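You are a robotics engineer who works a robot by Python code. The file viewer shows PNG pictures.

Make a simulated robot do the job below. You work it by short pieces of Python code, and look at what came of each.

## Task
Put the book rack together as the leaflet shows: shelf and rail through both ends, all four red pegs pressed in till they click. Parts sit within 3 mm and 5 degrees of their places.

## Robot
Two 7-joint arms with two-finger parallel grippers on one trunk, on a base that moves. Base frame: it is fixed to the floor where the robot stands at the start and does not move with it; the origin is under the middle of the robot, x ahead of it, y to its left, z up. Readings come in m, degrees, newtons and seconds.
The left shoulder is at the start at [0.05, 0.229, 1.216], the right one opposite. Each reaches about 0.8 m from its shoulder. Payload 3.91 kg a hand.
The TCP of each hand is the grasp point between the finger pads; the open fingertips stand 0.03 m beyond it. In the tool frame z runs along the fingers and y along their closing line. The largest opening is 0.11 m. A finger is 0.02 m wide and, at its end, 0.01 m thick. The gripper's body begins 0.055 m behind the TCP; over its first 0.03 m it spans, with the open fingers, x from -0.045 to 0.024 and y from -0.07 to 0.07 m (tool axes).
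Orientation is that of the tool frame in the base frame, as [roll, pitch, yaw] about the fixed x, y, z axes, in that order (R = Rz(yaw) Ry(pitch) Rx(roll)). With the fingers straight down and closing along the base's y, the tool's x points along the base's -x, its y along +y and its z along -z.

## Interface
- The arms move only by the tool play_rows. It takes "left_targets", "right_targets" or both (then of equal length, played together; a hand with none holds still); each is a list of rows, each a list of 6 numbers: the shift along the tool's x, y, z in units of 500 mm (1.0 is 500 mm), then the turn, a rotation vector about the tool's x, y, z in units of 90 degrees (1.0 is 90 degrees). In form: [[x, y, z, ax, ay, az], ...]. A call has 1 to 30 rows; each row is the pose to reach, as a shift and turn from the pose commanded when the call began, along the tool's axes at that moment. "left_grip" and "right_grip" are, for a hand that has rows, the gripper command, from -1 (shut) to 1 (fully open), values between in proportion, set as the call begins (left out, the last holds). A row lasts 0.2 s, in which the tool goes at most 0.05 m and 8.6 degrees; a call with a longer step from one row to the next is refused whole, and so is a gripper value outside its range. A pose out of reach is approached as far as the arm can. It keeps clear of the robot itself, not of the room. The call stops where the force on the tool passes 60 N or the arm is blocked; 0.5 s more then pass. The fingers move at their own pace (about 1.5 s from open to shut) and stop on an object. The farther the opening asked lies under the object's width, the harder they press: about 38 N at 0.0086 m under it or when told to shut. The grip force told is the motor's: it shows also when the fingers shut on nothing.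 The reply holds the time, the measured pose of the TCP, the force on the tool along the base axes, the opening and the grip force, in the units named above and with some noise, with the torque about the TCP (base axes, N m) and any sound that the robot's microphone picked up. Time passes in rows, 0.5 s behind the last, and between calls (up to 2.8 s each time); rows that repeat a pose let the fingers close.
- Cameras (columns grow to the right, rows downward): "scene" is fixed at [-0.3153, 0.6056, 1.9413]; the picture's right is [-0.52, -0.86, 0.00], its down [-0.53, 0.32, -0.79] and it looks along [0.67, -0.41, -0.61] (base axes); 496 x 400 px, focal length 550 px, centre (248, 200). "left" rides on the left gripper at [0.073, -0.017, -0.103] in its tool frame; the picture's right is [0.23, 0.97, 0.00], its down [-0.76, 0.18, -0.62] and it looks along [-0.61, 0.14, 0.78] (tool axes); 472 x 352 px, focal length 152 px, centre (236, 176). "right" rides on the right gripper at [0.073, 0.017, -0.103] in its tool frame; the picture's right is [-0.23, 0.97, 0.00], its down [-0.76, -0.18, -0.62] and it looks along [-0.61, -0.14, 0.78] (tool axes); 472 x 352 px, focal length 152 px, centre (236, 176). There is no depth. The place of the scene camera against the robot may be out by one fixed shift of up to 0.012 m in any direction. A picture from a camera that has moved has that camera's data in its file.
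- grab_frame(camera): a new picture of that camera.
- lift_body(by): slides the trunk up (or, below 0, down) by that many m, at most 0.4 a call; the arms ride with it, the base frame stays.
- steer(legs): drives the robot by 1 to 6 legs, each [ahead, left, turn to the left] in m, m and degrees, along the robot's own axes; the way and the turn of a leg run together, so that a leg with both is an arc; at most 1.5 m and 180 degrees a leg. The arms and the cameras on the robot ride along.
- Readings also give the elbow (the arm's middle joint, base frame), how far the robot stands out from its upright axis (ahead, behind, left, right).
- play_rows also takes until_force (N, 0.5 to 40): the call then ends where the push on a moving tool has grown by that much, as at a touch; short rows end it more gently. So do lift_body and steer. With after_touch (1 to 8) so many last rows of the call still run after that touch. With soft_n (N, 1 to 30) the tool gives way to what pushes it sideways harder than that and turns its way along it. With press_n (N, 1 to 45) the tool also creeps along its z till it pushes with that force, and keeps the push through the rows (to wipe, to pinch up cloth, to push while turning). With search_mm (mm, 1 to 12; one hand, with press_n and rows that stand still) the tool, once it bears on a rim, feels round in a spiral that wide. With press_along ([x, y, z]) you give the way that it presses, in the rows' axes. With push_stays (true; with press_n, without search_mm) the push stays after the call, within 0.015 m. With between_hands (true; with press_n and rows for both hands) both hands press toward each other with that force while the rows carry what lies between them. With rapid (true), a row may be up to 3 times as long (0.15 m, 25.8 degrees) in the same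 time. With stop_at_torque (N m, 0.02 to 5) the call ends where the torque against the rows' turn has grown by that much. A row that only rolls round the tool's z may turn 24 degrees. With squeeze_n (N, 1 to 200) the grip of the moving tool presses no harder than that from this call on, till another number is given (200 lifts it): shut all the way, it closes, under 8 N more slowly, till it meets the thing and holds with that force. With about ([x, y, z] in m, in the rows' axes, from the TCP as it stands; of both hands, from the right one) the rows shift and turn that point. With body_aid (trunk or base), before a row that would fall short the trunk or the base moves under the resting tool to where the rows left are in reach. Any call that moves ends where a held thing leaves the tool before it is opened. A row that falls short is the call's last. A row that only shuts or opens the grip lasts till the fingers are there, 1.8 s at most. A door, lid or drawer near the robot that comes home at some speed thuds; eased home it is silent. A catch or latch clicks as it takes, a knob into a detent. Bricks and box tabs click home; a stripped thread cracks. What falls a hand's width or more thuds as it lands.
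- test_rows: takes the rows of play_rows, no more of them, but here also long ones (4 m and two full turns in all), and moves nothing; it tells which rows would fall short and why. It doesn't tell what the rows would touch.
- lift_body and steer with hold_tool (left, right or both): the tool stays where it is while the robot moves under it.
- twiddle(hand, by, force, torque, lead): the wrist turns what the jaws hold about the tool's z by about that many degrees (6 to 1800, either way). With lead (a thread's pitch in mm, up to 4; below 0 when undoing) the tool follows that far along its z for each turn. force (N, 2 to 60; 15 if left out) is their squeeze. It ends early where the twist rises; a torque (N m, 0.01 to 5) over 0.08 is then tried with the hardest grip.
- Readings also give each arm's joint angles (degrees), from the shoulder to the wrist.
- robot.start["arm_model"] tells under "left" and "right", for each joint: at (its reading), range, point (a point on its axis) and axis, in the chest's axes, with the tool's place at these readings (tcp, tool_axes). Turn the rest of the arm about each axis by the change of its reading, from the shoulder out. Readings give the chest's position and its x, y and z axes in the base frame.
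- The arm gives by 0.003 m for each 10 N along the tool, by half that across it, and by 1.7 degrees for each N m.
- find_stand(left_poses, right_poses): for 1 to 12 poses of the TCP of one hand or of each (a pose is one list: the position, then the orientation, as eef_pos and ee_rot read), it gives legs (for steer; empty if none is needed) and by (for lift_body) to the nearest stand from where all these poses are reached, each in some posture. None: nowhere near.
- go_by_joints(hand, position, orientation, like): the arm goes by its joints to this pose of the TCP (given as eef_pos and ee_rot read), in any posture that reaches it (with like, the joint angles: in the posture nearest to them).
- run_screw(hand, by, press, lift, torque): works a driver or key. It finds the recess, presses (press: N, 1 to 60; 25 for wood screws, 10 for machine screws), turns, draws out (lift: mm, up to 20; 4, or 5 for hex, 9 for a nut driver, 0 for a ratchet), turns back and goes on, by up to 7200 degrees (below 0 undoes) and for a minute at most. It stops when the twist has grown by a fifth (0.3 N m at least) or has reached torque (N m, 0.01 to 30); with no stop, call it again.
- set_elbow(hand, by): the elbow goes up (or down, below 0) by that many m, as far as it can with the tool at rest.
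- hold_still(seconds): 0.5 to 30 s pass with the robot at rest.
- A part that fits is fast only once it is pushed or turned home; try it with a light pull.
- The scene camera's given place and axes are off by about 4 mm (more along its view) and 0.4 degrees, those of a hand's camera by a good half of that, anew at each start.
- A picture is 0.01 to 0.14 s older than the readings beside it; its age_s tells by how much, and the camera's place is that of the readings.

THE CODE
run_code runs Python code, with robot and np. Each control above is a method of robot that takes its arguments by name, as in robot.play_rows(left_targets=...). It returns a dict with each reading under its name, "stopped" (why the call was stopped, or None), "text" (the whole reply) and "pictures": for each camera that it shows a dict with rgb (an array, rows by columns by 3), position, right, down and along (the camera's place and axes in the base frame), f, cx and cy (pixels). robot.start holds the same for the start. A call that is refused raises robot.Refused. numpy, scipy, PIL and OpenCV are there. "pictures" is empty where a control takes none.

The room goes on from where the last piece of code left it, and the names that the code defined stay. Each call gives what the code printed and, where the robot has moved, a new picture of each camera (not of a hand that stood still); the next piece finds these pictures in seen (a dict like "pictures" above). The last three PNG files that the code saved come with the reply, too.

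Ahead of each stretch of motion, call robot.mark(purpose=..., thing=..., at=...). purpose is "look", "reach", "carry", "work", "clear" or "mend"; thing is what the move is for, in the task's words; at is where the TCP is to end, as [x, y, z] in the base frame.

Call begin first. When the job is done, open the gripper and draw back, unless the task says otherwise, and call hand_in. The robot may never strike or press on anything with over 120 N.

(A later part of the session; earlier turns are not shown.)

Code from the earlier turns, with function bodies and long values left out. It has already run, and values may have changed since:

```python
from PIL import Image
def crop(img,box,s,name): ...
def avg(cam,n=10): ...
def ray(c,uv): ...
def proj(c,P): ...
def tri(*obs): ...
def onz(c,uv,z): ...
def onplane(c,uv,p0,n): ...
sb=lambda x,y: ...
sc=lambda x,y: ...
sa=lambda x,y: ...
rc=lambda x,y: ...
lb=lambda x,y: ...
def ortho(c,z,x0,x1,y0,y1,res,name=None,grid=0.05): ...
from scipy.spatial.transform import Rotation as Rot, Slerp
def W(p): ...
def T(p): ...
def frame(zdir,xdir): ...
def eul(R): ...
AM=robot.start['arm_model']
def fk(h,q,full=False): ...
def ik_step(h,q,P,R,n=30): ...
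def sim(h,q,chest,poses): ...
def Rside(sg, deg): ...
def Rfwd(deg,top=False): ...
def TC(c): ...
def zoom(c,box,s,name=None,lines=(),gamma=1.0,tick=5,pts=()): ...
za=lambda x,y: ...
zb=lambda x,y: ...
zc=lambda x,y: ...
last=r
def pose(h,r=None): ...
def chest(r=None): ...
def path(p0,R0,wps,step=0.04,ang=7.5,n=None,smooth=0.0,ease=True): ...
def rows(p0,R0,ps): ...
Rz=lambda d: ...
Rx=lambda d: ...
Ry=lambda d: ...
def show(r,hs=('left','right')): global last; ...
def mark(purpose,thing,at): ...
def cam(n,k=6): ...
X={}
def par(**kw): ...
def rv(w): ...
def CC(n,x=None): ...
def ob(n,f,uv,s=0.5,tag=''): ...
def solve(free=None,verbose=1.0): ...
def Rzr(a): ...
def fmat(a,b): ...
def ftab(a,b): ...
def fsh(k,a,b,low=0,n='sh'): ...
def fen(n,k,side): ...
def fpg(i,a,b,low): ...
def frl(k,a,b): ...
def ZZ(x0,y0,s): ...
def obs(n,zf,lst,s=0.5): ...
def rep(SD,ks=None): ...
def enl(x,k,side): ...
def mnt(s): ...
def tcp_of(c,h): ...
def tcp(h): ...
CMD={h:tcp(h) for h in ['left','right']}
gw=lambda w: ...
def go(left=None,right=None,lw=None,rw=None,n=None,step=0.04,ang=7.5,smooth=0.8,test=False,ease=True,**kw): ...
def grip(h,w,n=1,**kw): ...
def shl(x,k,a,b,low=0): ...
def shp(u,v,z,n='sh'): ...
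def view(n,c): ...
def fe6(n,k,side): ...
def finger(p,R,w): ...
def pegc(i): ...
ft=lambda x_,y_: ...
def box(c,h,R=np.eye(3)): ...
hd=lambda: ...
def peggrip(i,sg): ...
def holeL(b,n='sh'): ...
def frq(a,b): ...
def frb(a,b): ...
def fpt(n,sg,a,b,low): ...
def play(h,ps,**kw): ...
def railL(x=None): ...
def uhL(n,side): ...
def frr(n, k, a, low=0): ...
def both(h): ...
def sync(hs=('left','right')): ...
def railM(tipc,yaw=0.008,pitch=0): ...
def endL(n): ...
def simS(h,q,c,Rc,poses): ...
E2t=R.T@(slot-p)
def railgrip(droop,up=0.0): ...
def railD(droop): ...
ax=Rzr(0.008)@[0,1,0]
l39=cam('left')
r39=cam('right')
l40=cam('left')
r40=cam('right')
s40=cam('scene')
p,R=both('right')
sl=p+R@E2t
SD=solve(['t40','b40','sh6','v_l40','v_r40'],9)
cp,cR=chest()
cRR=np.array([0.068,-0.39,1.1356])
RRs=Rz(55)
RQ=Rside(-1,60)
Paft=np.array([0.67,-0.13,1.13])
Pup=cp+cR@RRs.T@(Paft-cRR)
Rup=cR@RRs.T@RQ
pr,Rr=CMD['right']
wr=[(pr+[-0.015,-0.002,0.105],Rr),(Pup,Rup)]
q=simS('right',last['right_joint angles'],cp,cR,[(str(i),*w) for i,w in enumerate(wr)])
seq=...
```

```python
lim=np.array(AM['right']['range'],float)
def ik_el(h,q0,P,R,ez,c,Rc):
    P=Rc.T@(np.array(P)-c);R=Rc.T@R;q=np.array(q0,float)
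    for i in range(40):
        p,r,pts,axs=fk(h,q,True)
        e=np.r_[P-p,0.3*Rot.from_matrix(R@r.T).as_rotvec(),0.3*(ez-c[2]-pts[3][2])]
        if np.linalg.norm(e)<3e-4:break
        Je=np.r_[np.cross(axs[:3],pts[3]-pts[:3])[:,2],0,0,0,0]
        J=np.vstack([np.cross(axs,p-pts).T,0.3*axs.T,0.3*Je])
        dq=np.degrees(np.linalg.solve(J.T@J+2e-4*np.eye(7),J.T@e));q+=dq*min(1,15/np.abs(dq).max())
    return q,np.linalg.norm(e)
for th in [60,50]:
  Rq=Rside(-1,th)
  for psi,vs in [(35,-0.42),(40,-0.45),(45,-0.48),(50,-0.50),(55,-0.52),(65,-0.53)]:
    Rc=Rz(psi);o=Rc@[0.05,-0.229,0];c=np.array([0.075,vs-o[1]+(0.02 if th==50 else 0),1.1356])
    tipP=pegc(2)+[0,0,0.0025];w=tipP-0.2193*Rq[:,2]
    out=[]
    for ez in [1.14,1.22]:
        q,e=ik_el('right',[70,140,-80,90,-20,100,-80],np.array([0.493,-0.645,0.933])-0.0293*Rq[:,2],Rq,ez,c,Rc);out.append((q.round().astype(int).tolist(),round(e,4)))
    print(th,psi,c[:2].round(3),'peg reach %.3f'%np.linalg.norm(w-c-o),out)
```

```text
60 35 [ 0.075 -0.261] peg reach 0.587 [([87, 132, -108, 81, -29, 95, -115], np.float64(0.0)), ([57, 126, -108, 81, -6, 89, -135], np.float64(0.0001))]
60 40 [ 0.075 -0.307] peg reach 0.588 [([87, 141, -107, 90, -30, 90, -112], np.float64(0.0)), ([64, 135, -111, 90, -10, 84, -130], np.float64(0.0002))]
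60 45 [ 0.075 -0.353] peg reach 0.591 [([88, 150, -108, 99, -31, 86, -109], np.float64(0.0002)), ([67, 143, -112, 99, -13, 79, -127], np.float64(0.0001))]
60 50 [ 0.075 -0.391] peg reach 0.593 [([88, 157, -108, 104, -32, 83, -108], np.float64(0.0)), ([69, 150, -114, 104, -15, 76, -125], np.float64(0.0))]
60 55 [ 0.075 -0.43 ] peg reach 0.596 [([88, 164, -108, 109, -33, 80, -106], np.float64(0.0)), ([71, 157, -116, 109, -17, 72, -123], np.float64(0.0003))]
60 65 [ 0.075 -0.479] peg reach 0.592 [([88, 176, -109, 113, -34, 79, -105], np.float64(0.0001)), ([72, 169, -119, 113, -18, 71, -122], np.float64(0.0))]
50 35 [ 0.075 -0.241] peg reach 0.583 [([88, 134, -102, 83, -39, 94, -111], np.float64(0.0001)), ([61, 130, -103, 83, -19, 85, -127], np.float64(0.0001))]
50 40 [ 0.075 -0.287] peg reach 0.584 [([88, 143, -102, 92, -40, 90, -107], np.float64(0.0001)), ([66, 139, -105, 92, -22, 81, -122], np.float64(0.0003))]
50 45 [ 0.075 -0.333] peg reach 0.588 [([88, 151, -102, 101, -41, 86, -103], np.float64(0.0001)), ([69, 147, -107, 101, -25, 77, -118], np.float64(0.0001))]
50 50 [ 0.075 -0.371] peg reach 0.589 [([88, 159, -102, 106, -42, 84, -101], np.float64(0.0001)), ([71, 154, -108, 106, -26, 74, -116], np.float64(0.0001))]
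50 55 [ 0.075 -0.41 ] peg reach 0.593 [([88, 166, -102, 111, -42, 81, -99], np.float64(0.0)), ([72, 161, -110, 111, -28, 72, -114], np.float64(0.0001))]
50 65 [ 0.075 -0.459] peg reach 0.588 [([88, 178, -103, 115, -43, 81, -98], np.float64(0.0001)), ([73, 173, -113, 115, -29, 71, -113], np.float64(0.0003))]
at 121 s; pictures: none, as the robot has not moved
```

```python
cRR=np.array([0.071,-0.255,1.1356]);RRs=Rz(36)
Paft=np.array([0.70,-0.15,1.12]);Pup=cp+cR@RRs.T@(Paft-cRR);Rup=cR@RRs.T@RQ;print(Pup,Rup[:,2])
wr=[(pr+[-0.015,-0.002,0.105],Rr),(Pup,Rup)]
q=simS('right',last['right_joint angles'],cp,cR,[(str(i),*w) for i,w in enumerate(wr)])
seq=[('peg',peggrip(3,-1),RQ),('up',[0.74,-0.11,1.09],RQ),('mid',[0.62,-0.36,1.11],RQ),('over',[0.52,-0.70,1.10],RQ),('in',[0.494,-0.671,0.948],RQ),('over',[0.52,-0.70,1.10],RQ),('mid',[0.62,-0.36,1.11],RQ),('up',[0.74,-0.1,1.08],RQ),('peg',peggrip(2,-1),RQ),('up',[0.74,-0.1,1.09],RQ),('mid',[0.62,-0.36,1.11],RQ),('over',[0.555,-0.69,1.10],RQ),('in',[0.555,-0.671,1.03],RQ)]
for ez in [1.27,1.31]:
    q2,e=ik_el('right',q,Paft,RQ,ez,cRR,RRs);print(ez,q2.round(),e)
    simS('right',q2,cRR,RRs,seq)
```

```text
[ 0.6203 -0.5114  1.1197] [ 0.5521  0.6672 -0.5001]
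right 0 [ 86.  98. -69. 124. -99.  60.  26.] err 0.0001 elbow [ 0.06 -0.73  1.14] wrist [ 0.334 -0.632  1.219]
right 1 [ 84.  65. -67.  87. -60.  57. -38.] err 0.0000 elbow [ 0.24 -0.7   1.13] wrist [ 0.515 -0.638  1.215]
1.27 [ 140.   54. -150.   87.   -4.   41.  -73.] 0.00022038483825886
right peg [  96.   40. -129.   53.    7.   44.  -94.] err 0.0002 elbow [ 0.56 -0.42  1.15] wrist [ 0.779 -0.251  1.037]
right up [ 124.   48. -140.   73.   -1.   42.  -77.] err 0.0001 elbow [ 0.53 -0.48  1.25] wrist [ 0.74  -0.275  1.185]
right mid [ 160.  110. -129.  107.  -57.   80.  -43.] err 0.0002 elbow [ 0.41 -0.66  1.05] wrist [ 0.62  -0.525  1.205]
right over [ 85. 127. -79.  66. -30. 115. -96.] err 0.0036 elbow [ 0.26 -0.72  1.15] wrist [ 0.52  -0.865  1.195]
right in [  98.  134. -106.   78.  -37.  101. -110.] err 0.0001 elbow [ 0.22 -0.72  1.1 ] wrist [ 0.494 -0.836  1.043]
right over [ 84. 128. -79.  66. -29. 115. -97.] err 0.0008 elbow [ 0.26 -0.72  1.16] wrist [ 0.52  -0.865  1.195]
right mid [ 78. 105. -68. 107. -34.  63. -60.] err 0.0000 elbow [ 0.38 -0.69  1.16] wrist [ 0.62  -0.525  1.205]
right up [ 82.  54. -69.  72. -59.  55. -46.] err 0.0000 elbow [ 0.55 -0.49  1.12] wrist [ 0.74  -0.265  1.175]
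right peg [ 72.  32. -67.  41. -56.  52. -68.] err 0.0002 elbow [ 0.55 -0.38  1.06] wrist [ 0.779 -0.191  1.037]
right up [ 83.  53. -69.  72. -60.  56. -45.] err 0.0002 elbow [ 0.55 -0.49  1.12] wrist [ 0.74  -0.265  1.185]
right mid [ 78. 105. -68. 107. -34.  63. -60.] err 0.0000 elbow [ 0.38 -0.69  1.16] wrist [ 0.62  -0.525  1.205]
right over [ 82. 122. -78.  62. -28. 114. -96.] err 0.0000 elbow [ 0.29 -0.72  1.16] wrist [ 0.555 -0.855  1.195]
right in [  87.  124.  -92.   69.  -29.  104. -103.] err 0.0000 elbow [ 0.28 -0.72  1.14] wrist [ 0.555 -0.836  1.125]
1.31 [ 146.   45. -165.   87.   18.   42.  -88.] 0.00015438667738030973
right peg [  96.   40. -129.   53.    7.   44.  -94.] err 0.0002 elbow [ 0.56 -0.42  1.15] wrist [ 0.779 -0.251  1.037]
right up [ 124.   48. -140.   73.   -1.   42.  -77.] err 0.0001 elbow [ 0.53 -0.48  1.25] wrist [ 0.74  -0.275  1.185]
right mid [ 160.  110. -129.  107.  -57.   80.  -43.] err 0.0002 elbow [ 0.41 -0.66  1.05] wrist [ 0.62  -0.525  1.205]
right over [ 85. 127. -79.  66. -30. 115. -96.] err 0.0036 elbow [ 0.26 -0.72  1.15] wrist [ 0.52  -0.865  1.195]
right in [  98.  134. -106.   78.  -37.  101. -110.] err 0.0001 elbow [ 0.22 -0.72  1.1 ] wrist [ 0.494 -0.836  1.043]
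right over [ 84. 128. -79.  66. -29. 115. -97.] err 0.0008 elbow [ 0.26 -0.72  1.16] wrist [ 0.52  -0.865  1.195]
right mid [ 78. 105. -68. 107. -34.  63. -60.] err 0.0000 elbow [ 0.38 -0.69  1.16] wrist [ 0.62  -0.525  1.205]
right up [ 82.  54. -69.  72. -59.  55. -46.] err 0.0000 elbow [ 0.55 -0.49  1.12] wrist [ 0.74  -0.265  1.175]
right peg [ 72.  32. -67.  41. -56.  52. -68.] err 0.0002 elbow [ 0.55 -0.38  1.06] wrist [ 0.779 -0.191  1.037]
right up [ 83.  53. -69.  72. -60.  56. -45.] err 0.0002 elbow [ 0.55 -0.49  1.12] wrist [ 0.74  -0.265  1.185]
right mid [ 78. 105. -68. 107. -34.  63. -60.] err 0.0000 elbow [ 0.38 -0.69  1.16] wrist [ 0.62  -0.525  1.205]
right over [ 82. 122. -78.  62. -28. 114. -96.] err 0.0000 elbow [ 0.29 -0.72  1.16] wrist [ 0.555 -0.855  1.195]
right in [  87.  124.  -92.   69.  -29.  104. -103.] err 0.0000 elbow [ 0.28 -0.72  1.14] wrist [ 0.555 -0.836  1.125]
at 121 s; pictures: none, as the robot has not moved
```

```python
RQ=Rside(-1,40)
def pegq(i): return pegc(i)+[0,-0.0015,-0.0003]-0.0293*RQ[:,2]
cRR=np.array([0.072,-0.215,1.1356+0.07]);RRs=Rz(38)
cp2=cp+[0,0,0.07]
Paft=np.array([0.71,-0.12,1.11]);Pup=cp2+cR@RRs.T@(Paft-cRR);Rup=cR@RRs.T@RQ;print(Pup,Rup[:,2])
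wr=[(pr+[-0.005,-0.002,0.11],Rr),(Pup,Rup)]
q=simS('right',last['right_joint angles'],cp2,cR,[(str(i),*w) for i,w in enumerate(wr)])
seq=[('peg',pegq(3),RQ),('up',[0.74,-0.13,1.06],RQ),('mid',[0.63,-0.38,1.11],RQ),('over',[0.52,-0.69,1.11],RQ),('in',[0.494,-0.666,0.953],RQ),('over',[0.52,-0.69,1.10],RQ),('mid',[0.63,-0.38,1.10],RQ),('up',[0.74,-0.1,1.05],RQ),('peg',pegq(2),RQ),('up',[0.74,-0.1,1.06],RQ),('mid',[0.63,-0.38,1.11],RQ),('over',[0.555,-0.68,1.11],RQ),('in',[0.555,-0.666,1.035],RQ)]
simS('right',q,cRR,RRs,seq);
el=T(last['left_elbow']);zoom(CC('s40'),(240,150,370,300),7,'a.png',pts=[el+[0,0,d] for d in (-0.06,0,0.06)]);
```

```text
[ 0.6089 -0.5439  1.1097] [ 0.4267  0.4807 -0.7661]
right 0 [  81.   98.  -78.  125. -109.   48.   30.] err 0.0000 elbow [ 0.06 -0.73  1.21] wrist [ 0.344 -0.632  1.224]
right 1 [ 85.  64. -73.  85. -72.  67. -34.] err 0.0000 elbow [ 0.24 -0.7   1.2 ] wrist [ 0.528 -0.635  1.255]
right peg [ 70.  46. -75.  54. -68.  57. -58.] err 0.0002 elbow [ 0.55 -0.4   1.13] wrist [ 0.779 -0.204  1.092]
right up [ 79.  62. -74.  78. -70.  64. -43.] err 0.0001 elbow [ 0.54 -0.48  1.18] wrist [ 0.74  -0.252  1.206]
right mid [ 79. 110. -73. 105. -51.  73. -60.] err 0.0002 elbow [ 0.37 -0.65  1.23] wrist [ 0.63  -0.502  1.256]
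right over [  83.  132.  -82.   70.  -48.  108. -106.] err 0.0000 elbow [ 0.25 -0.67  1.23] wrist [ 0.52  -0.812  1.256]
right in [  97.  136. -109.   78.  -55.   91. -114.] err 0.0001 elbow [ 0.23 -0.67  1.18] wrist [ 0.494 -0.788  1.099]
right over [  83.  132.  -84.   70.  -48.  107. -107.] err 0.0001 elbow [ 0.25 -0.67  1.23] wrist [ 0.52  -0.812  1.246]
right mid [ 80. 110. -76. 105. -51.  72. -61.] err 0.0000 elbow [ 0.37 -0.65  1.23] wrist [ 0.63  -0.502  1.246]
right up [ 80.  58. -76.  75. -71.  62. -41.] err 0.0000 elbow [ 0.55 -0.45  1.18] wrist [ 0.74  -0.222  1.196]
right peg [ 73.  36. -76.  43. -69.  57. -57.] err 0.0002 elbow [ 0.55 -0.34  1.13] wrist [ 0.779 -0.144  1.092]
right up [ 81.  58. -76.  75. -71.  63. -41.] err 0.0001 elbow [ 0.55 -0.45  1.18] wrist [ 0.74  -0.222  1.206]
right mid [ 81. 109. -75. 105. -52.  74. -60.] err 0.0000 elbow [ 0.37 -0.65  1.22] wrist [ 0.63  -0.502  1.256]
right over [  83.  126.  -81.   66.  -49.  108. -104.] err 0.0000 elbow [ 0.28 -0.67  1.23] wrist [ 0.555 -0.802  1.256]
right in [  90.  127.  -95.   71.  -50.   98. -107.] err 0.0000 elbow [ 0.28 -0.67  1.21] wrist [ 0.555 -0.788  1.181]
at 121 s; pictures: a.png
```

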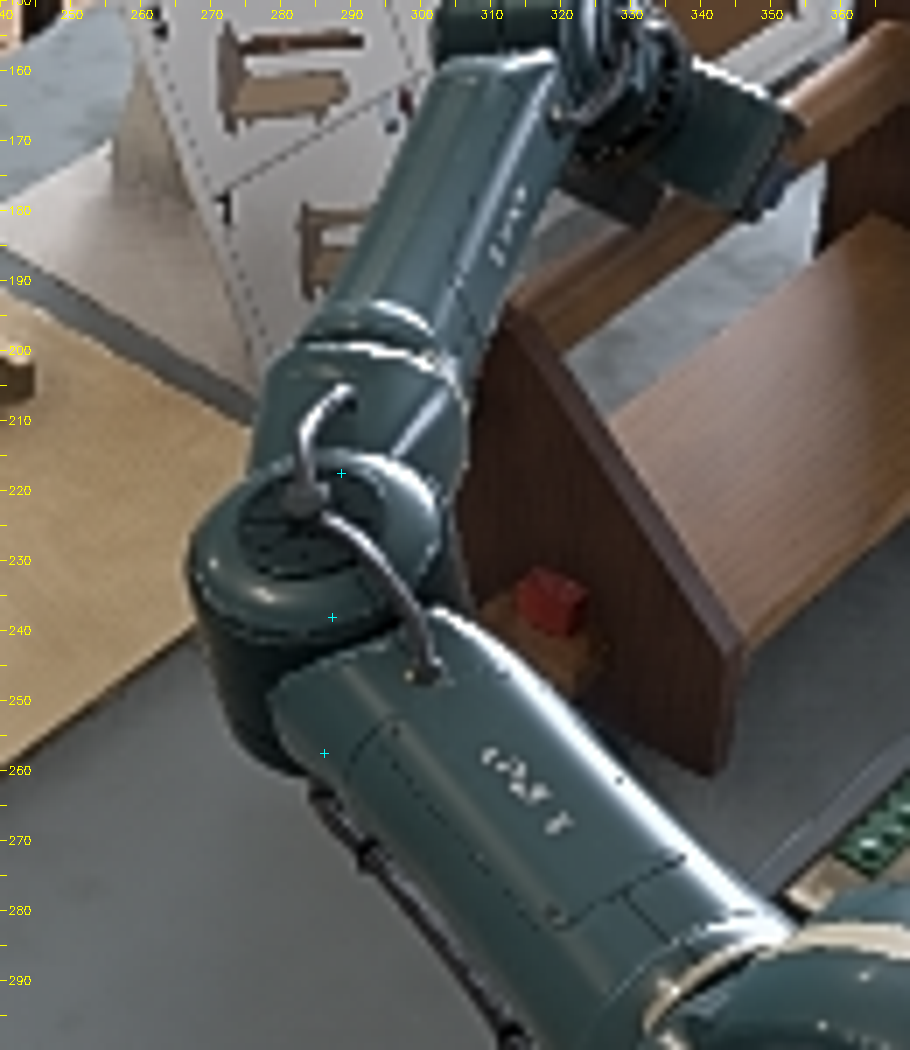

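```python
p,R=CMD['left'];pr,Rr=CMD['right']
mark('clear','second end',pr+[0,0,0.11])
go(left=[(p+[0,0.0005,-0.0005],R)],right=[(pr+[0,-0.0022,-0.0003],Rr)],lw=0.046,rw=0.046,n=3)
show(robot.lift_body(by=0.07));sync()
p,R=CMD['left'];pr,Rr=CMD['right']
mark('reach','third red peg',Paft)
go(left=[(p+[0,0.02,0.03],R),([0.50,-0.25,1.16],R)],right=[(pr+[-0.005,0,0.045],Rr),(Pup,Rup)],smooth=0.5)
assert not last['stopped']
show(robot.steer(legs=[[-0.0043,-0.0243,41.4]]));sync()
r41=cam('right');view('r41',r41);l41=cam('left');view('l41',l41);s41=cam('scene');view('s41',s41)
zoom(CC('r41'),(160,20,330,170),6,'a.png',lines=box(pegc(2),hd())+box(pegc(3),hd()));
go(right=[(pegq(3)+[0,-0.004,0.04],RQ),(pegq(3),RQ),(pegq(2),RQ)],test=True)
```

```text
left p [ 0.5539 -0.4838  1.0243] z [ 0.007 -0.751 -0.66 ] y [-1.    -0.009  0.   ] F [ 1.   0.6 -0.7] M [-0.03  0.01  0.01] w 0.0462 g 0.0 
   q [ 85. -13. -78.  53. -81.  52. -27.] elb [ 0.42 -0.07  1.12]
right p [ 0.489  -0.6309  0.9851] z [ 0.738  0.006 -0.674] y [ 0.006 -1.    -0.002] F [-0.1 -0.2  0.1] M [ 0.02 -0.02 -0.01] w 0.0458 g 0.0 
   q [  77.   97.  -83.  124. -117.   42.   35.] elb [ 0.06 -0.73  1.14]
t 121.9 chest [ 0.0686 -0.191   1.1356] psi -3.6 ["left joints allow a turn about the tool's z of: [140.0, -200.0]", "right joints allow a turn about the tool's z of: [140.0, -210.0]", 'stops so far: 1']
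   left tcp [ 0.5529 -0.4837  1.0249] off mm [-1.   0.6  1.4] deg [0.24 0.02 0.12]
   right tcp [ 0.4884 -0.6309  0.9853] off mm [-0.9 -0.8 -0. ] deg [ 0.01 -0.09 -0.5 ]
left p [ 0.5535 -0.4842  1.0926] z [ 0.007 -0.751 -0.66 ] y [-1.    -0.009  0.   ] F [-0.4 -0.1 -0.5] M [ 0.    0.01 -0.02] w 0.0462 g 0.1 
   q [ 86. -13. -79.  53. -80.  52. -27.] elb [ 0.42 -0.07  1.19]
right p [ 0.4896 -0.6311  1.0536] z [ 0.736  0.003 -0.677] y [ 0.003 -1.    -0.002] F [-0.6  0.2  0. ] M [-0.01 -0.02  0.03] w 0.0458 g 0.0 
   q [  80.   97.  -86.  124. -117.   42.   35.] elb [ 0.06 -0.73  1.21]
t 123.4 chest [ 0.0682 -0.1915  1.2052] psi -3.6 ['stops so far: 1']
left p [ 0.4997 -0.2497  1.1608] z [ 0.008 -0.754 -0.657] y [-1.    -0.01  -0.001] F [-0.6  0.3  0.9] M [-0.01  0.01 -0.01] w 0.0462 g 0.0 
   q [ 88.  33. -73. 106. -76.  58. -14.] elb [0.41 0.17 1.2 ]
right p [ 0.6074 -0.5421  1.1117] z [ 0.422  0.482 -0.768] y [ 0.752 -0.659 -0.   ] F [ 0.1 -0.3  0. ] M [0.02 0.02 0.  ] w 0.0458 g 0.0 
   q [ 87.  64. -76.  85. -71.  67. -34.] elb [ 0.24 -0.7   1.2 ]
t 125.7 chest [ 0.0671 -0.1915  1.2077] psi -3.6 ["left joints allow a turn about the tool's z of: [160.0, -260.0]", "right joints allow a turn about the tool's z of: [210.0, -140.0]", 'stops so far: 1']
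   left tcp [ 0.4996 -0.2491  1.1611] off mm [-0.4  0.9  1.1] deg [-0.11 -0.02  0.03]
   right tcp [ 0.6087 -0.5416  1.1109] off mm [-0.2  2.3  1.2] deg [-0.19  0.08  0.36]
left p [0.4321 0.0276 1.1614] z [ 0.503 -0.559 -0.659] y [-0.743 -0.669  0.   ] F [-0.1  0.5 -0.3] M [-0.01 -0.02  0.  ] w 0.0462 g 0.2 
   q [ 88.  33. -73. 106. -76.  58. -14.] elb [0.09 0.28 1.2 ]
right p [ 0.7081 -0.1217  1.1117] z [-0.     0.64  -0.768] y [1.    0.002 0.001] F [ 0.3 -0.5  0.4] M [-0.01 -0.03  0.02] w 0.0458 g 0.1 
   q [ 87.  64. -76.  86. -71.  67. -34.] elb [ 0.54 -0.48  1.2 ]
t 128.1 chest [ 0.071  -0.2151  1.2068] psi 37.9 ['stops so far: 1']
8 every row is in reach
at 128 s; pictures: scene, right, left, a.png
```

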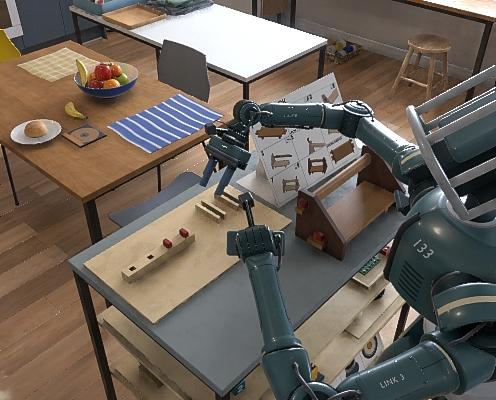

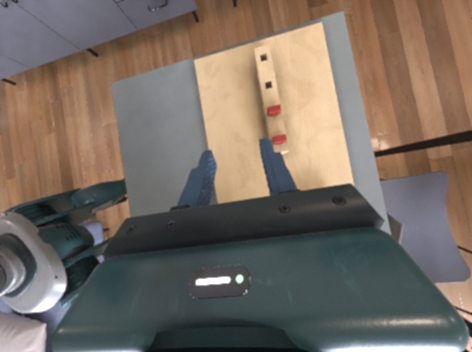

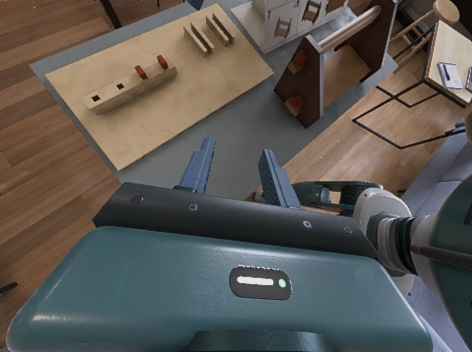

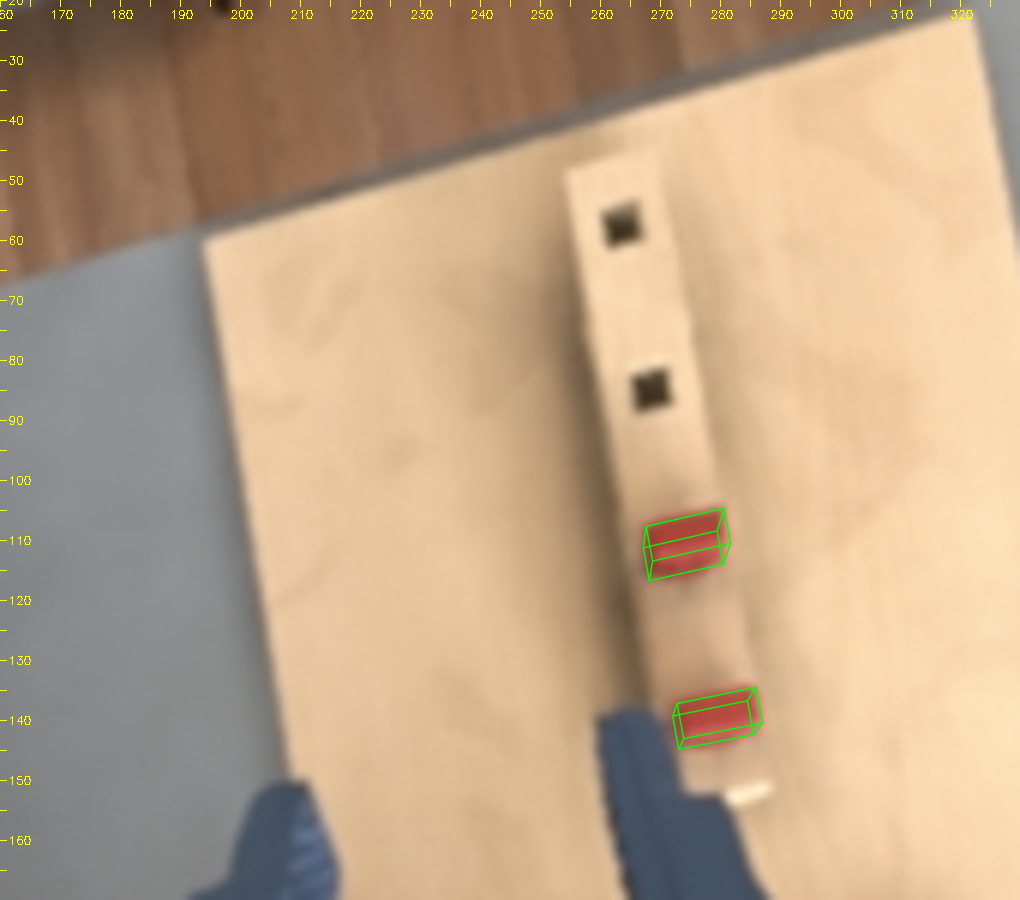

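```python
def pegq(i): return pegc(i)+[0,-0.002,0.0007]-0.0293*RQ[:,2]
G=pegq(3)
mark('reach','third red peg',G)
go(right=[(G+[-0.003,-0.004,0.045],RQ),(G+[0,-0.001,0.018],RQ)],step=0.03)
r42=cam('right');view('r42',r42)
a=zoom(CC('r42'),(195,95,285,195),8,lines=box(pegc(2),hd())+box(pegc(3),hd())+finger(*tcp('right'),0.0458));b=zoom(CC('r42'),(195,95,285,195),8)
Image.fromarray(np.hstack([a,b])).save('a.png')
```

```text
right p [ 0.778  -0.083   0.9661] z [-0.002  0.64  -0.768] y [1.    0.004 0.001] F [-0.5 -0.4  0.1] M [-0.02  0.01  0.01] w 0.0458 g 0.2 
   q [ 73.  47. -76.  55. -68.  58. -56.] elb [ 0.55 -0.4   1.14]
t 129.8 chest [ 0.0709 -0.215   1.2068] psi 37.9 ["right joints allow a turn about the tool's z of: [250.0, -110.0]", 'stops so far: 1']
   right tcp [ 0.7785 -0.0823  0.9661] off mm [-0.2  1.4  0.2] deg [-0.11 -0.03  0.27]
at 130 s; pictures: scene, right, a.png
```

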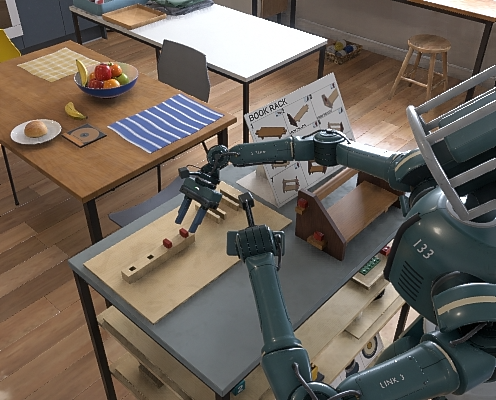

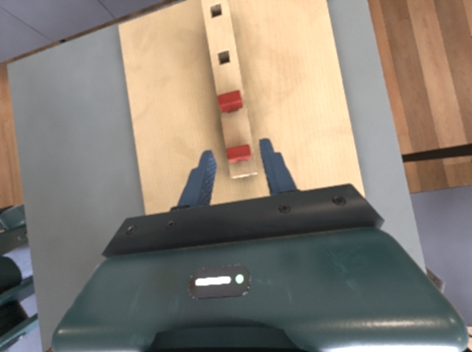

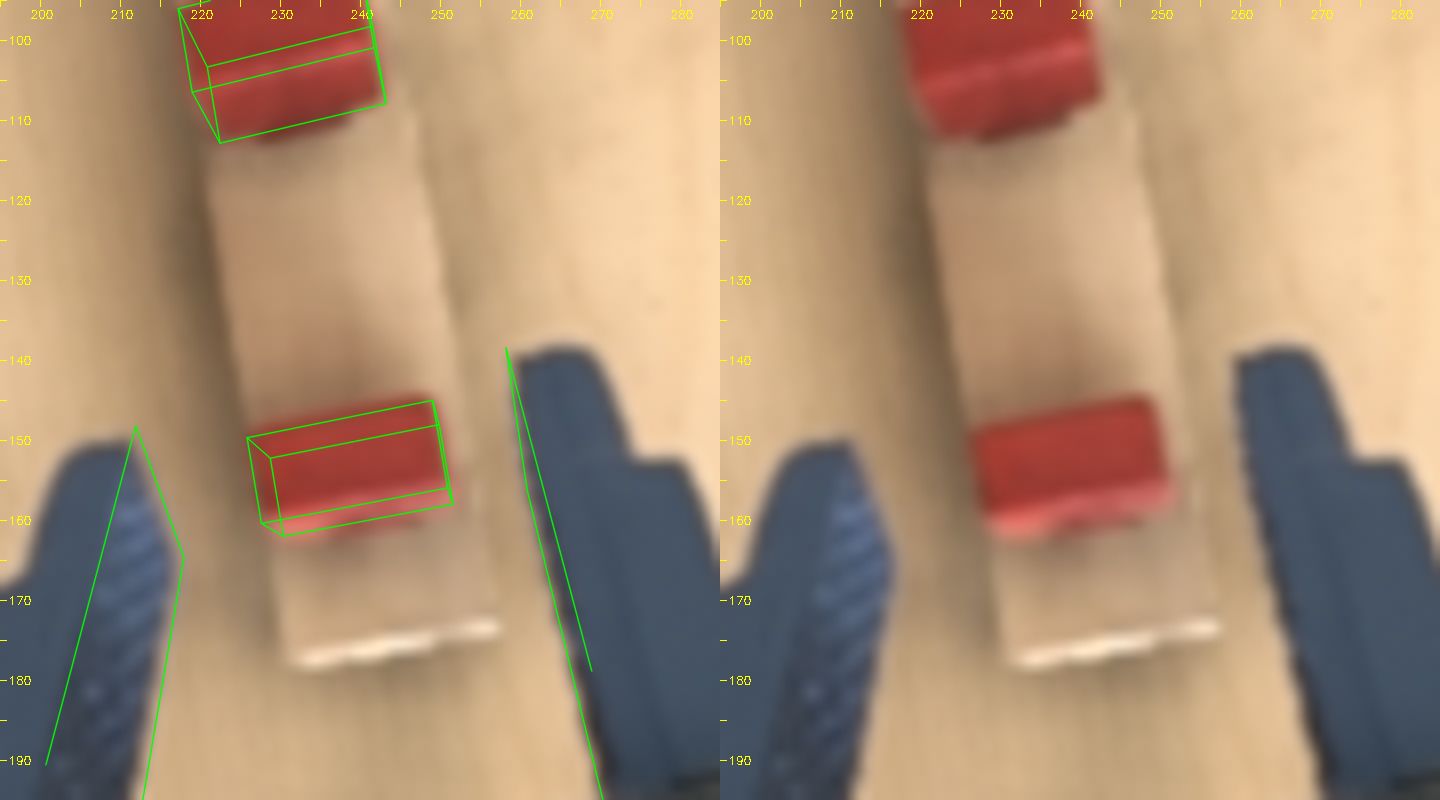

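```python
sync(['right'])
go(right=[(G,RQ)],step=0.007,until_force=6)
assert not last['stopped']
grip('right',0)
r43=cam('right');view('r43',r43);sync(['right']);p,R=CMD['right'];print(p)
assert 0.022<last['right_width']<0.027
PG3=R.T@(pegc(3)-p);PG3[1]=0;print(PG3)
RI=Rzr(X['sh6'][2])@RQ
hole=shp(0,-0.172,X['shd'][5],'sh6');print(hole)
Pin=hole+[0,0,0.0082]-RI@PG3
wr=[(p+[-0.01,-0.01,0.065],R),([0.74,-0.15,1.07],RI),([0.63,-0.38,1.12],RI),([0.51,-0.715,1.115],RI),(Pin+[0,-0.025,0.07],RI),(Pin+[0,-0.012,0.04],RI)]
go(right=[(p+[0,0,0.033],R)]+wr+[(Pin+[0,0,-0.008],RI)],test=True,step=0.048)
zoom(CC('r43'),(205,120,280,190),12,'a.png',lines=box(pegc(3),hd()));
```

```text
right p [ 0.7776 -0.0825  0.9472] z [-0.002  0.644 -0.765] y [ 1.    -0.002 -0.005] F [ 0.6 -0.5  0. ] M [ 0.01 -0.01 -0.03] w 0.0458 g 0.2 
   q [ 71.  46. -75.  53. -67.  57. -58.] elb [ 0.55 -0.4   1.13]
t 131.3 chest [ 0.0709 -0.215   1.2068] psi 37.9 ["right joints allow a turn about the tool's z of: [240.0, -110.0]", 'stops so far: 1']
   right tcp [ 0.7788 -0.0828  0.9479] off mm [ 0.1 -0.1  0.1] deg [ 0.05  0.36 -0.27]
right p [ 0.7776 -0.0825  0.9474] z [-0.002  0.644 -0.765] y [ 1.    -0.002 -0.005] F [-0.3  0.2  1. ] M [0.02 0.02 0.02] w 0.0251 g 38.0 
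   q [ 71.  46. -75.  54. -67.  57. -58.] elb [ 0.55 -0.4   1.13]
t 132.1 chest [ 0.0709 -0.215   1.2068] psi 37.9 ["right joints allow a turn about the tool's z of: [240.0, -110.0]", 'stops so far: 1']
[ 0.7782 -0.0827  0.9478]
[0.0011 0.     0.0311]
[ 0.4929 -0.6452  0.9222]
21 every row is in reach
at 132 s; pictures: scene, right, a.png
```

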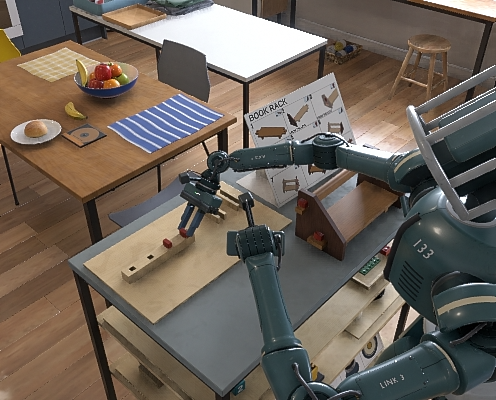

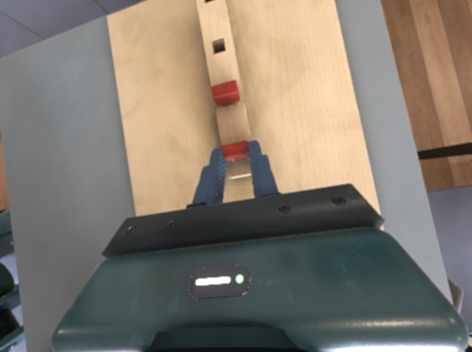

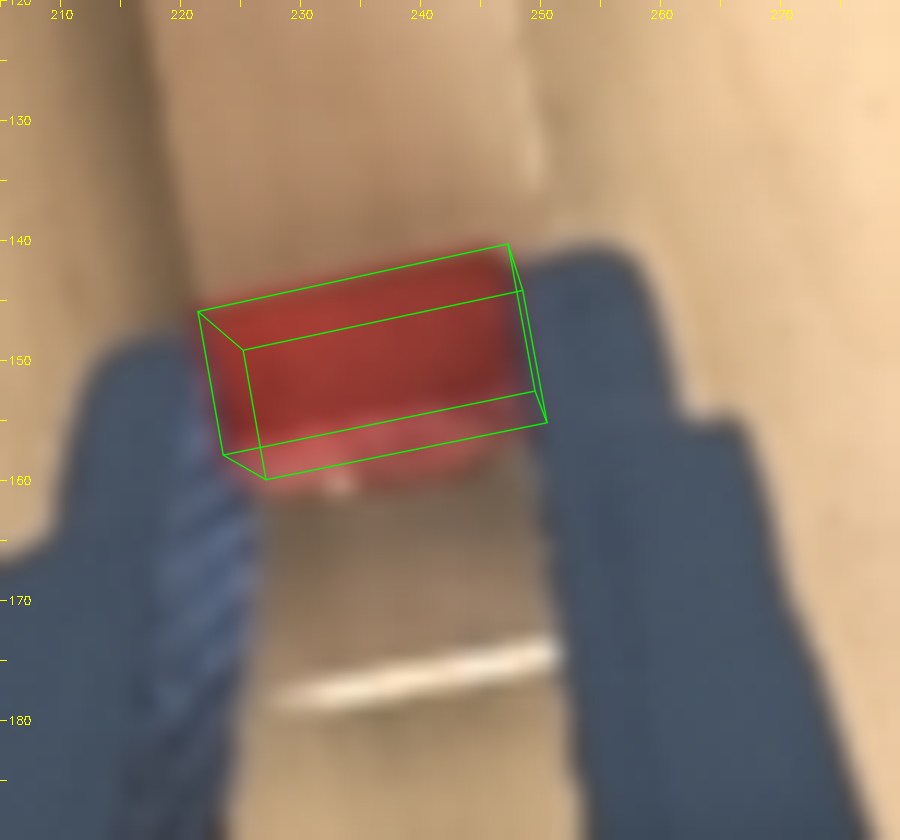

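```python
mark('carry','third red peg',Pin+[0,0,0.036])
go(right=[(p+[0,0,0.033],R)],step=0.011)
r44=cam('right');view('r44',r44);s44=cam('scene');view('s44',s44);l44=cam('left');view('l44',l44);p44=both('right')
if not last['stopped']: go(right=wr,step=0.038,smooth=0.7)
r45=cam('right');view('r45',r45)
p,R=tcp('right')
def pegL(p,R,PG,R0):
    Rp=R@R0.T;c=p+R@PG
    return box(c,hd(),Rp)+box(c+Rp@[0,0,-0.0195],np.array([.005,.0059,.0115]),Rp)
a=zoom(CC('r45'),(195,115,280,205),8,lines=pegL(p,R,PG3,RQ)+holeL(-1,'sh6')+[np.array([fsh(k,a,-1,0,'sh6')(X) for k,a in [('r',-1),('t',-1),('t',1),('r',1)]])],gamma=0.6);b=zoom(CC('r45'),(195,115,280,205),8,gamma=0.6)
Image.fromarray(np.hstack([a,b])).save('a.png')
a=zoom(CC('s44'),(165,205,205,245),15,lines=pegL(*p44,PG3,RQ),gamma=0.7);b=zoom(CC('s44'),(165,205,205,245),15,gamma=0.7)
c_=zoom(CC('l44'),(140,30,180,70),15,lines=pegL(*p44,PG3,RQ),gamma=0.7);d=zoom(CC('l44'),(140,30,180,70),15,gamma=0.7)
Image.fromarray(np.vstack([np.hstack([a,b]),np.hstack([c_,d])])).save('b.png')
```

```text
right p [ 0.7795 -0.082   0.9814] z [-0.002  0.644 -0.765] y [ 1.    -0.002 -0.005] F [-0.4  0.2 -0.4] M [-0.    0.02 -0.03] w 0.0251 g 38.2 
   q [ 74.  48. -75.  56. -69.  59. -54.] elb [ 0.55 -0.4   1.15]
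t 133.5 chest [ 0.0709 -0.215   1.2068] psi 37.9 ["right joints allow a turn about the tool's z of: [250.0, -120.0]", 'stops so far: 1']
   right tcp [ 0.7799 -0.0837  0.981 ] off mm [ 1.7 -1.   0.2] deg [ 0.01 -0.05 -0.19]
right p [ 0.4936 -0.6775  0.9902] z [ 0.     0.644 -0.765] y [1.    0.003 0.003] F [ 0.1 -0.2 -0.2] M [ 0.    0.01 -0.02] w 0.0251 g 38.1 
   q [  86.  135. -105.   77.  -46.   90. -117.] elb [ 0.23 -0.68  1.22]
t 138.7 chest [ 0.0719 -0.2153  1.2078] psi 37.9 ["right joints allow a turn about the tool's z of: [350.0, -60.0]", 'stops so far: 1']
   right tcp [ 0.4938 -0.6767  0.9905] off mm [ 0.8  1.2 -3. ] deg [ 0.12 -0.09  0.02]
at 139 s; pictures: scene, right, a.png, b.png
```

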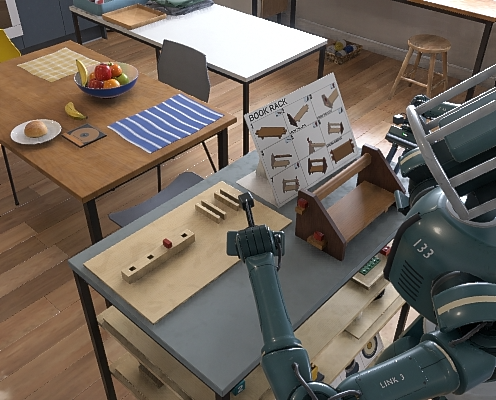

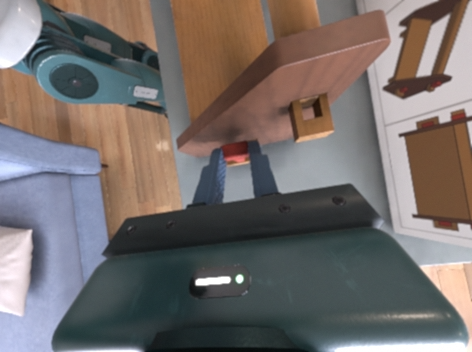

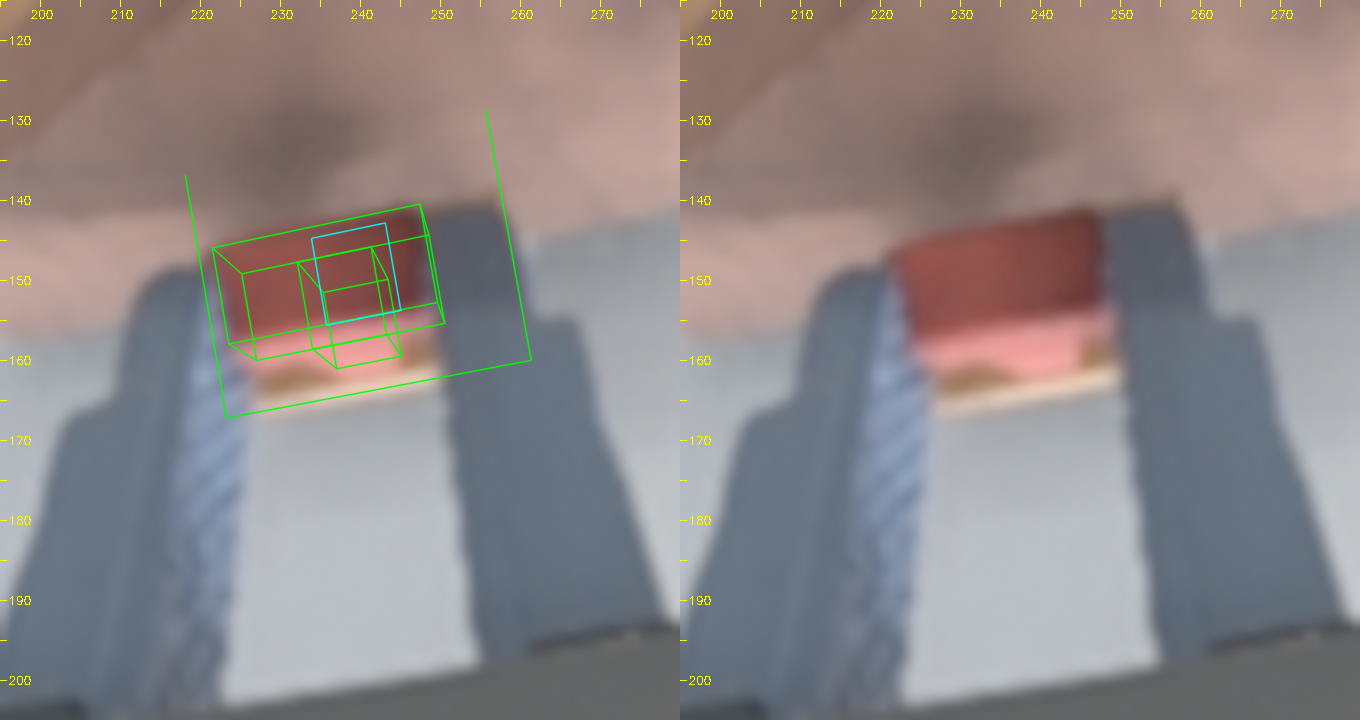

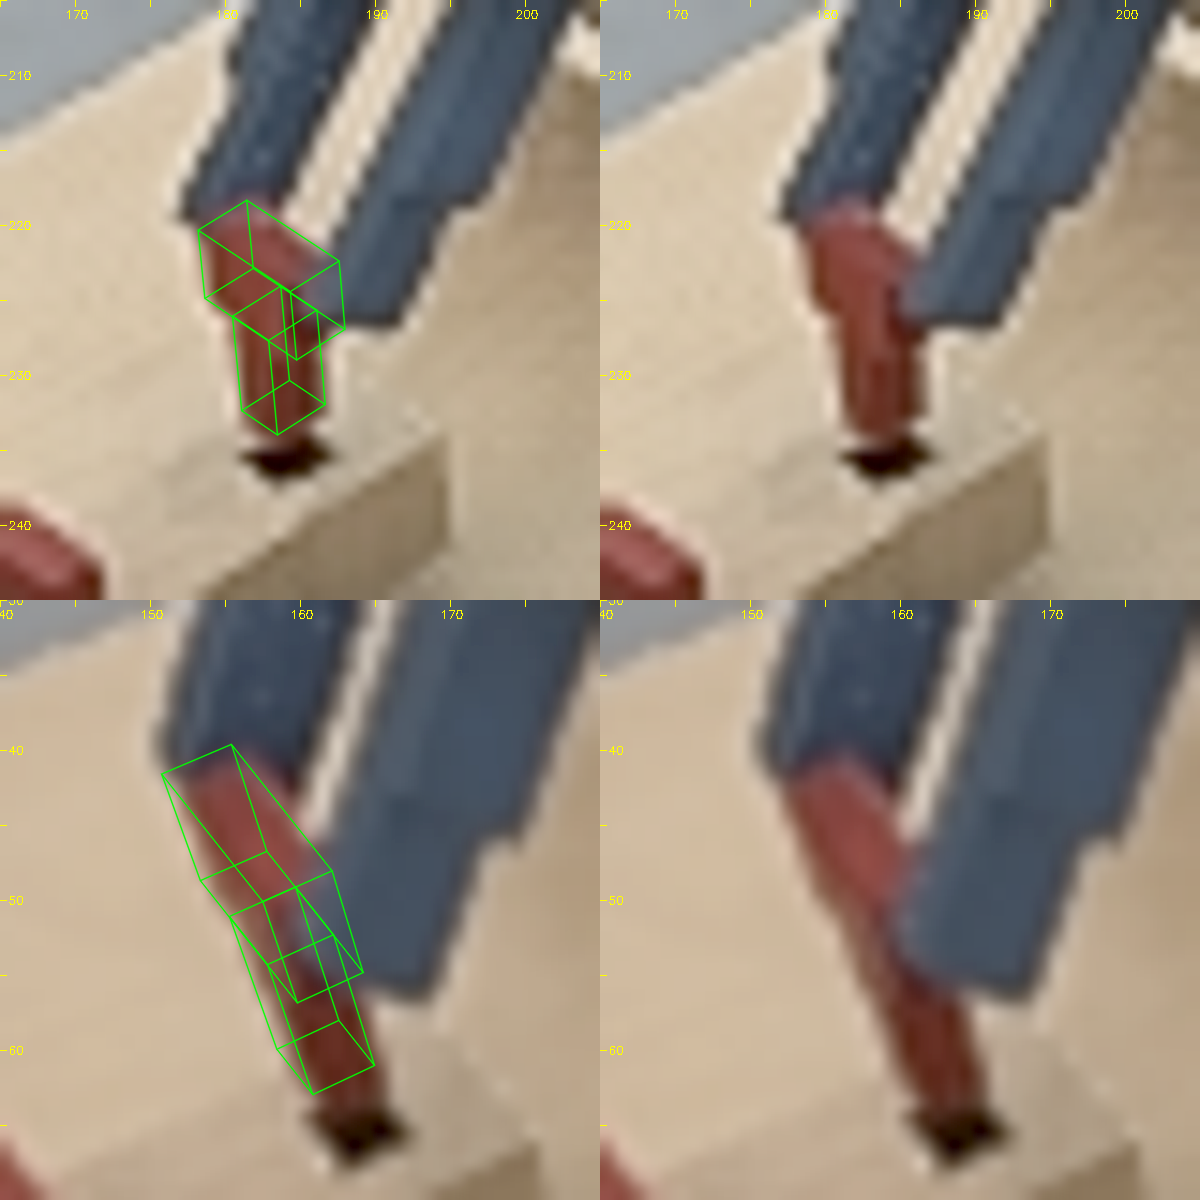

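```python
sync(['right'])
hole=shp(0,-0.1722,X['shd'][5],'sh6');Pin=hole+[0,0,0.0082]-RI@PG3
mark('work','third red peg',Pin)
play('right',[(Pin+[0,dv,dz],RI) for dv,dz in [(-.007,.0362),(-.003,.0345),(-.0005,.032),(0,.029),(0,.026),(0,.023),(0,.020),(0,.017),(0,.014),(0,.0115)]],until_force=6)
r46=cam('right');view('r46',r46);p,R=tcp('right')
a=zoom(CC('r46'),(195,115,280,205),8,lines=pegL(p,R,PG3,RQ)+holeL(-1,'sh6')+[np.array([fsh(k,a,-1,0,'sh6')(X) for k,a in [('r',-1),('t',-1),('t',1),('r',1)]])],gamma=0.6);b=zoom(CC('r46'),(195,115,280,205),8,gamma=0.6)
Image.fromarray(np.hstack([a,b])).save('a.png');zoom(CC('r45'),(280,85,345,150),14,'b.png',gamma=0.7);
```

```text
right p [ 0.4915 -0.6683  0.9822] z [ 0.     0.643 -0.766] y [1.    0.003 0.003] F [ 0.1 -0.   1.4] M [-0.01 -0.01  0.  ] w 0.0251 g 37.6 
   q [  86.  135. -106.   79.  -46.   88. -117.] elb [ 0.23 -0.68  1.22]
t 140.7 chest [ 0.0717 -0.2151  1.2077] psi 37.9 ["right joints allow a turn about the tool's z of: [350.0, -60.0]", 'stops so far: 1', "stopped in row 8 (right hand): the force on the tool changed by as much as was asked; the commanded pose now lies on the row's line, as far along as the tool got"]
   tcp [ 0.4927 -0.6677  0.9811] off mm [-0.3 -1.5 16. ] deg [ 0.03 -0.2  -0.09]
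at 141 s; pictures: scene, right, a.png, b.png
```

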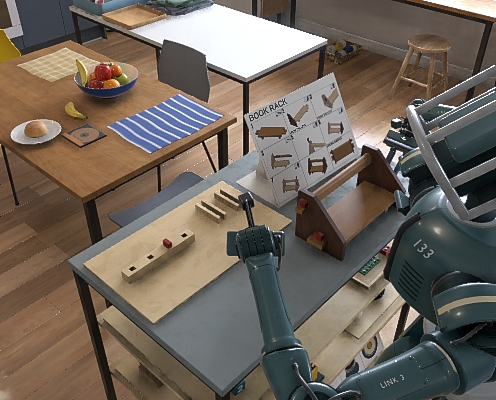

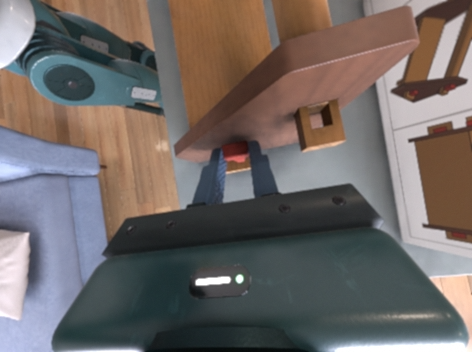

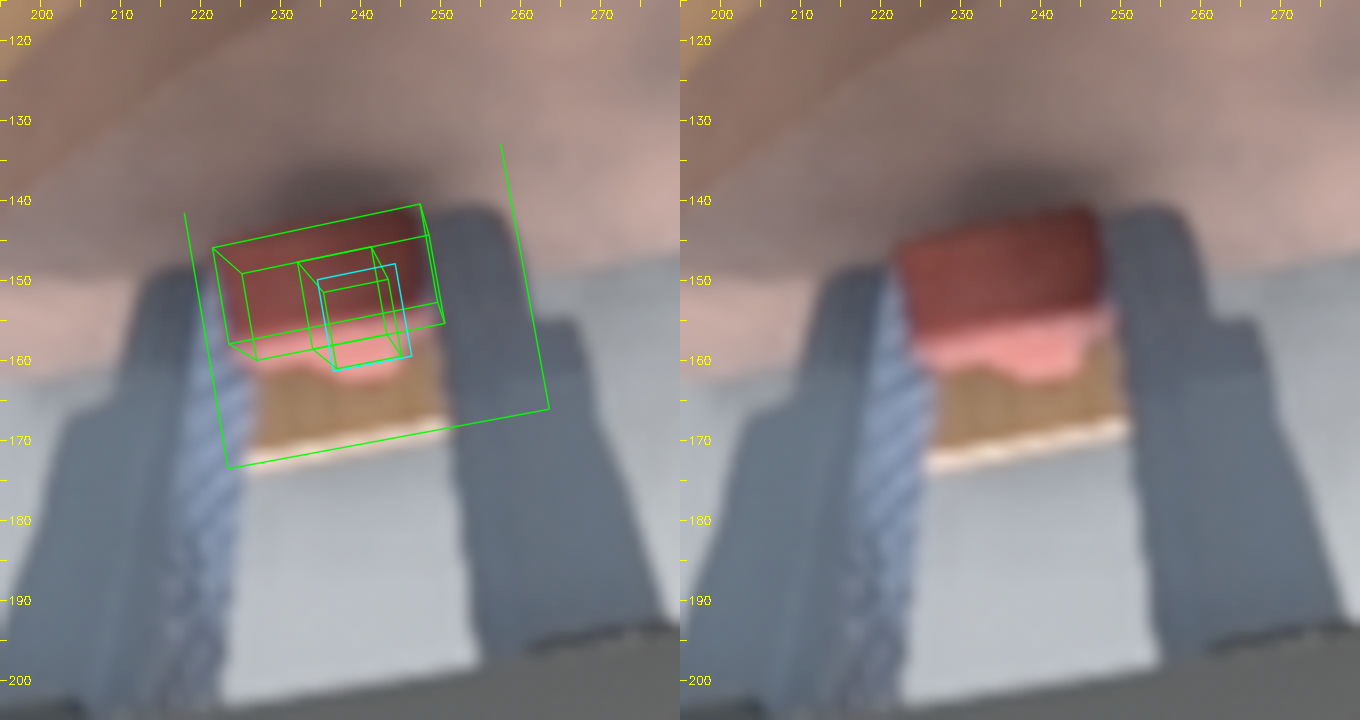

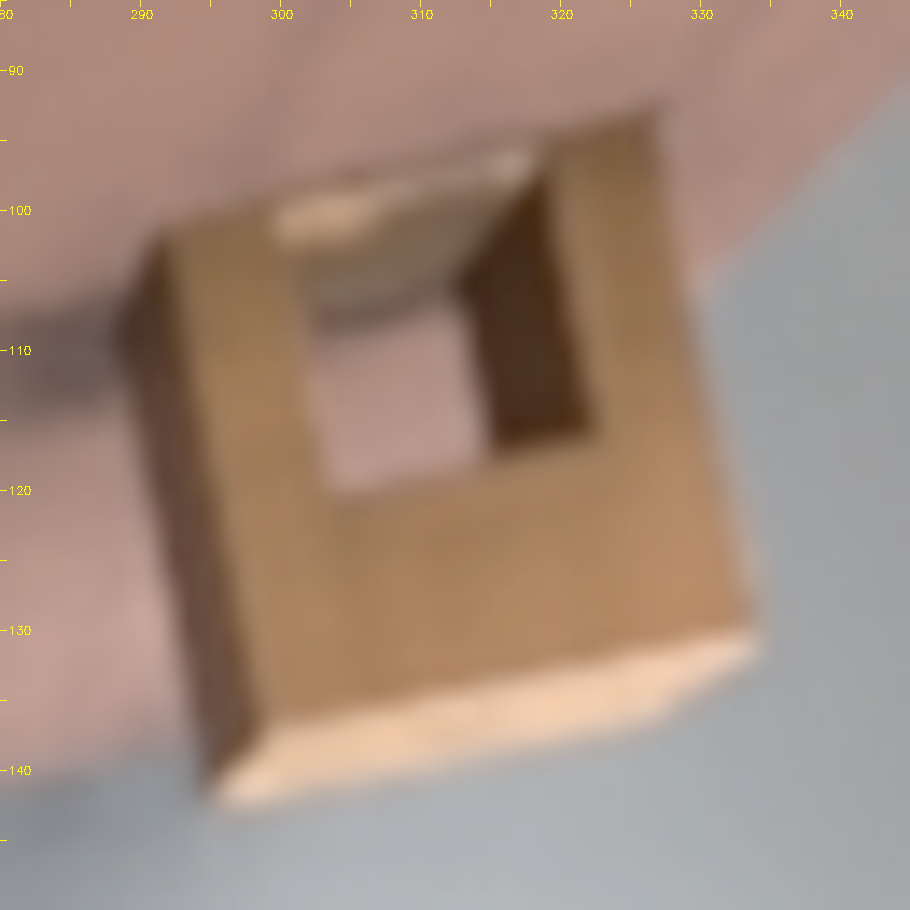

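```python
sync(['right']);p,R=CMD['right']
hc=p+R@PG3;R2=Rx(2.5)@R;p2=hc+[0.0008,0.0021,0.0008]-R2@PG3
mark('mend','third red peg',p2)
play('right',[(p+[0,0,0.001],R),(p2,R2)])
r47=cam('right');view('r47',r47);p,R=tcp('right')
a=zoom(CC('r47'),(205,130,265,185),12,lines=holeL(-1,'sh6')+[np.array([fsh(k,a,-1,0,'sh6')(X) for k,a in [('r',-1),('t',-1),('t',1),('r',1)]])]);b=zoom(CC('r47'),(205,130,265,185),12)
Image.fromarray(np.hstack([a,b])).save('a.png')
```

```text
right p [ 0.4922 -0.6673  0.9804] z [ 0.001  0.674 -0.738] y [1.    0.003 0.004] F [-0.7 -0.3  1.1] M [ 0.02 -0.02 -0.01] w 0.0251 g 38.0 
   q [  87.  135. -107.   78.  -45.   90. -118.] elb [ 0.24 -0.67  1.21]
t 141.5 chest [ 0.0719 -0.2154  1.2077] psi 37.9 ["right joints allow a turn about the tool's z of: [350.0, -60.0]", 'stops so far: 1']
   tcp [ 0.4945 -0.6682  0.981 ] off mm [ 1.6 -1.3 -0.5] deg [-0.12  0.02  0.06]
at 141 s; pictures: scene, a.png
```

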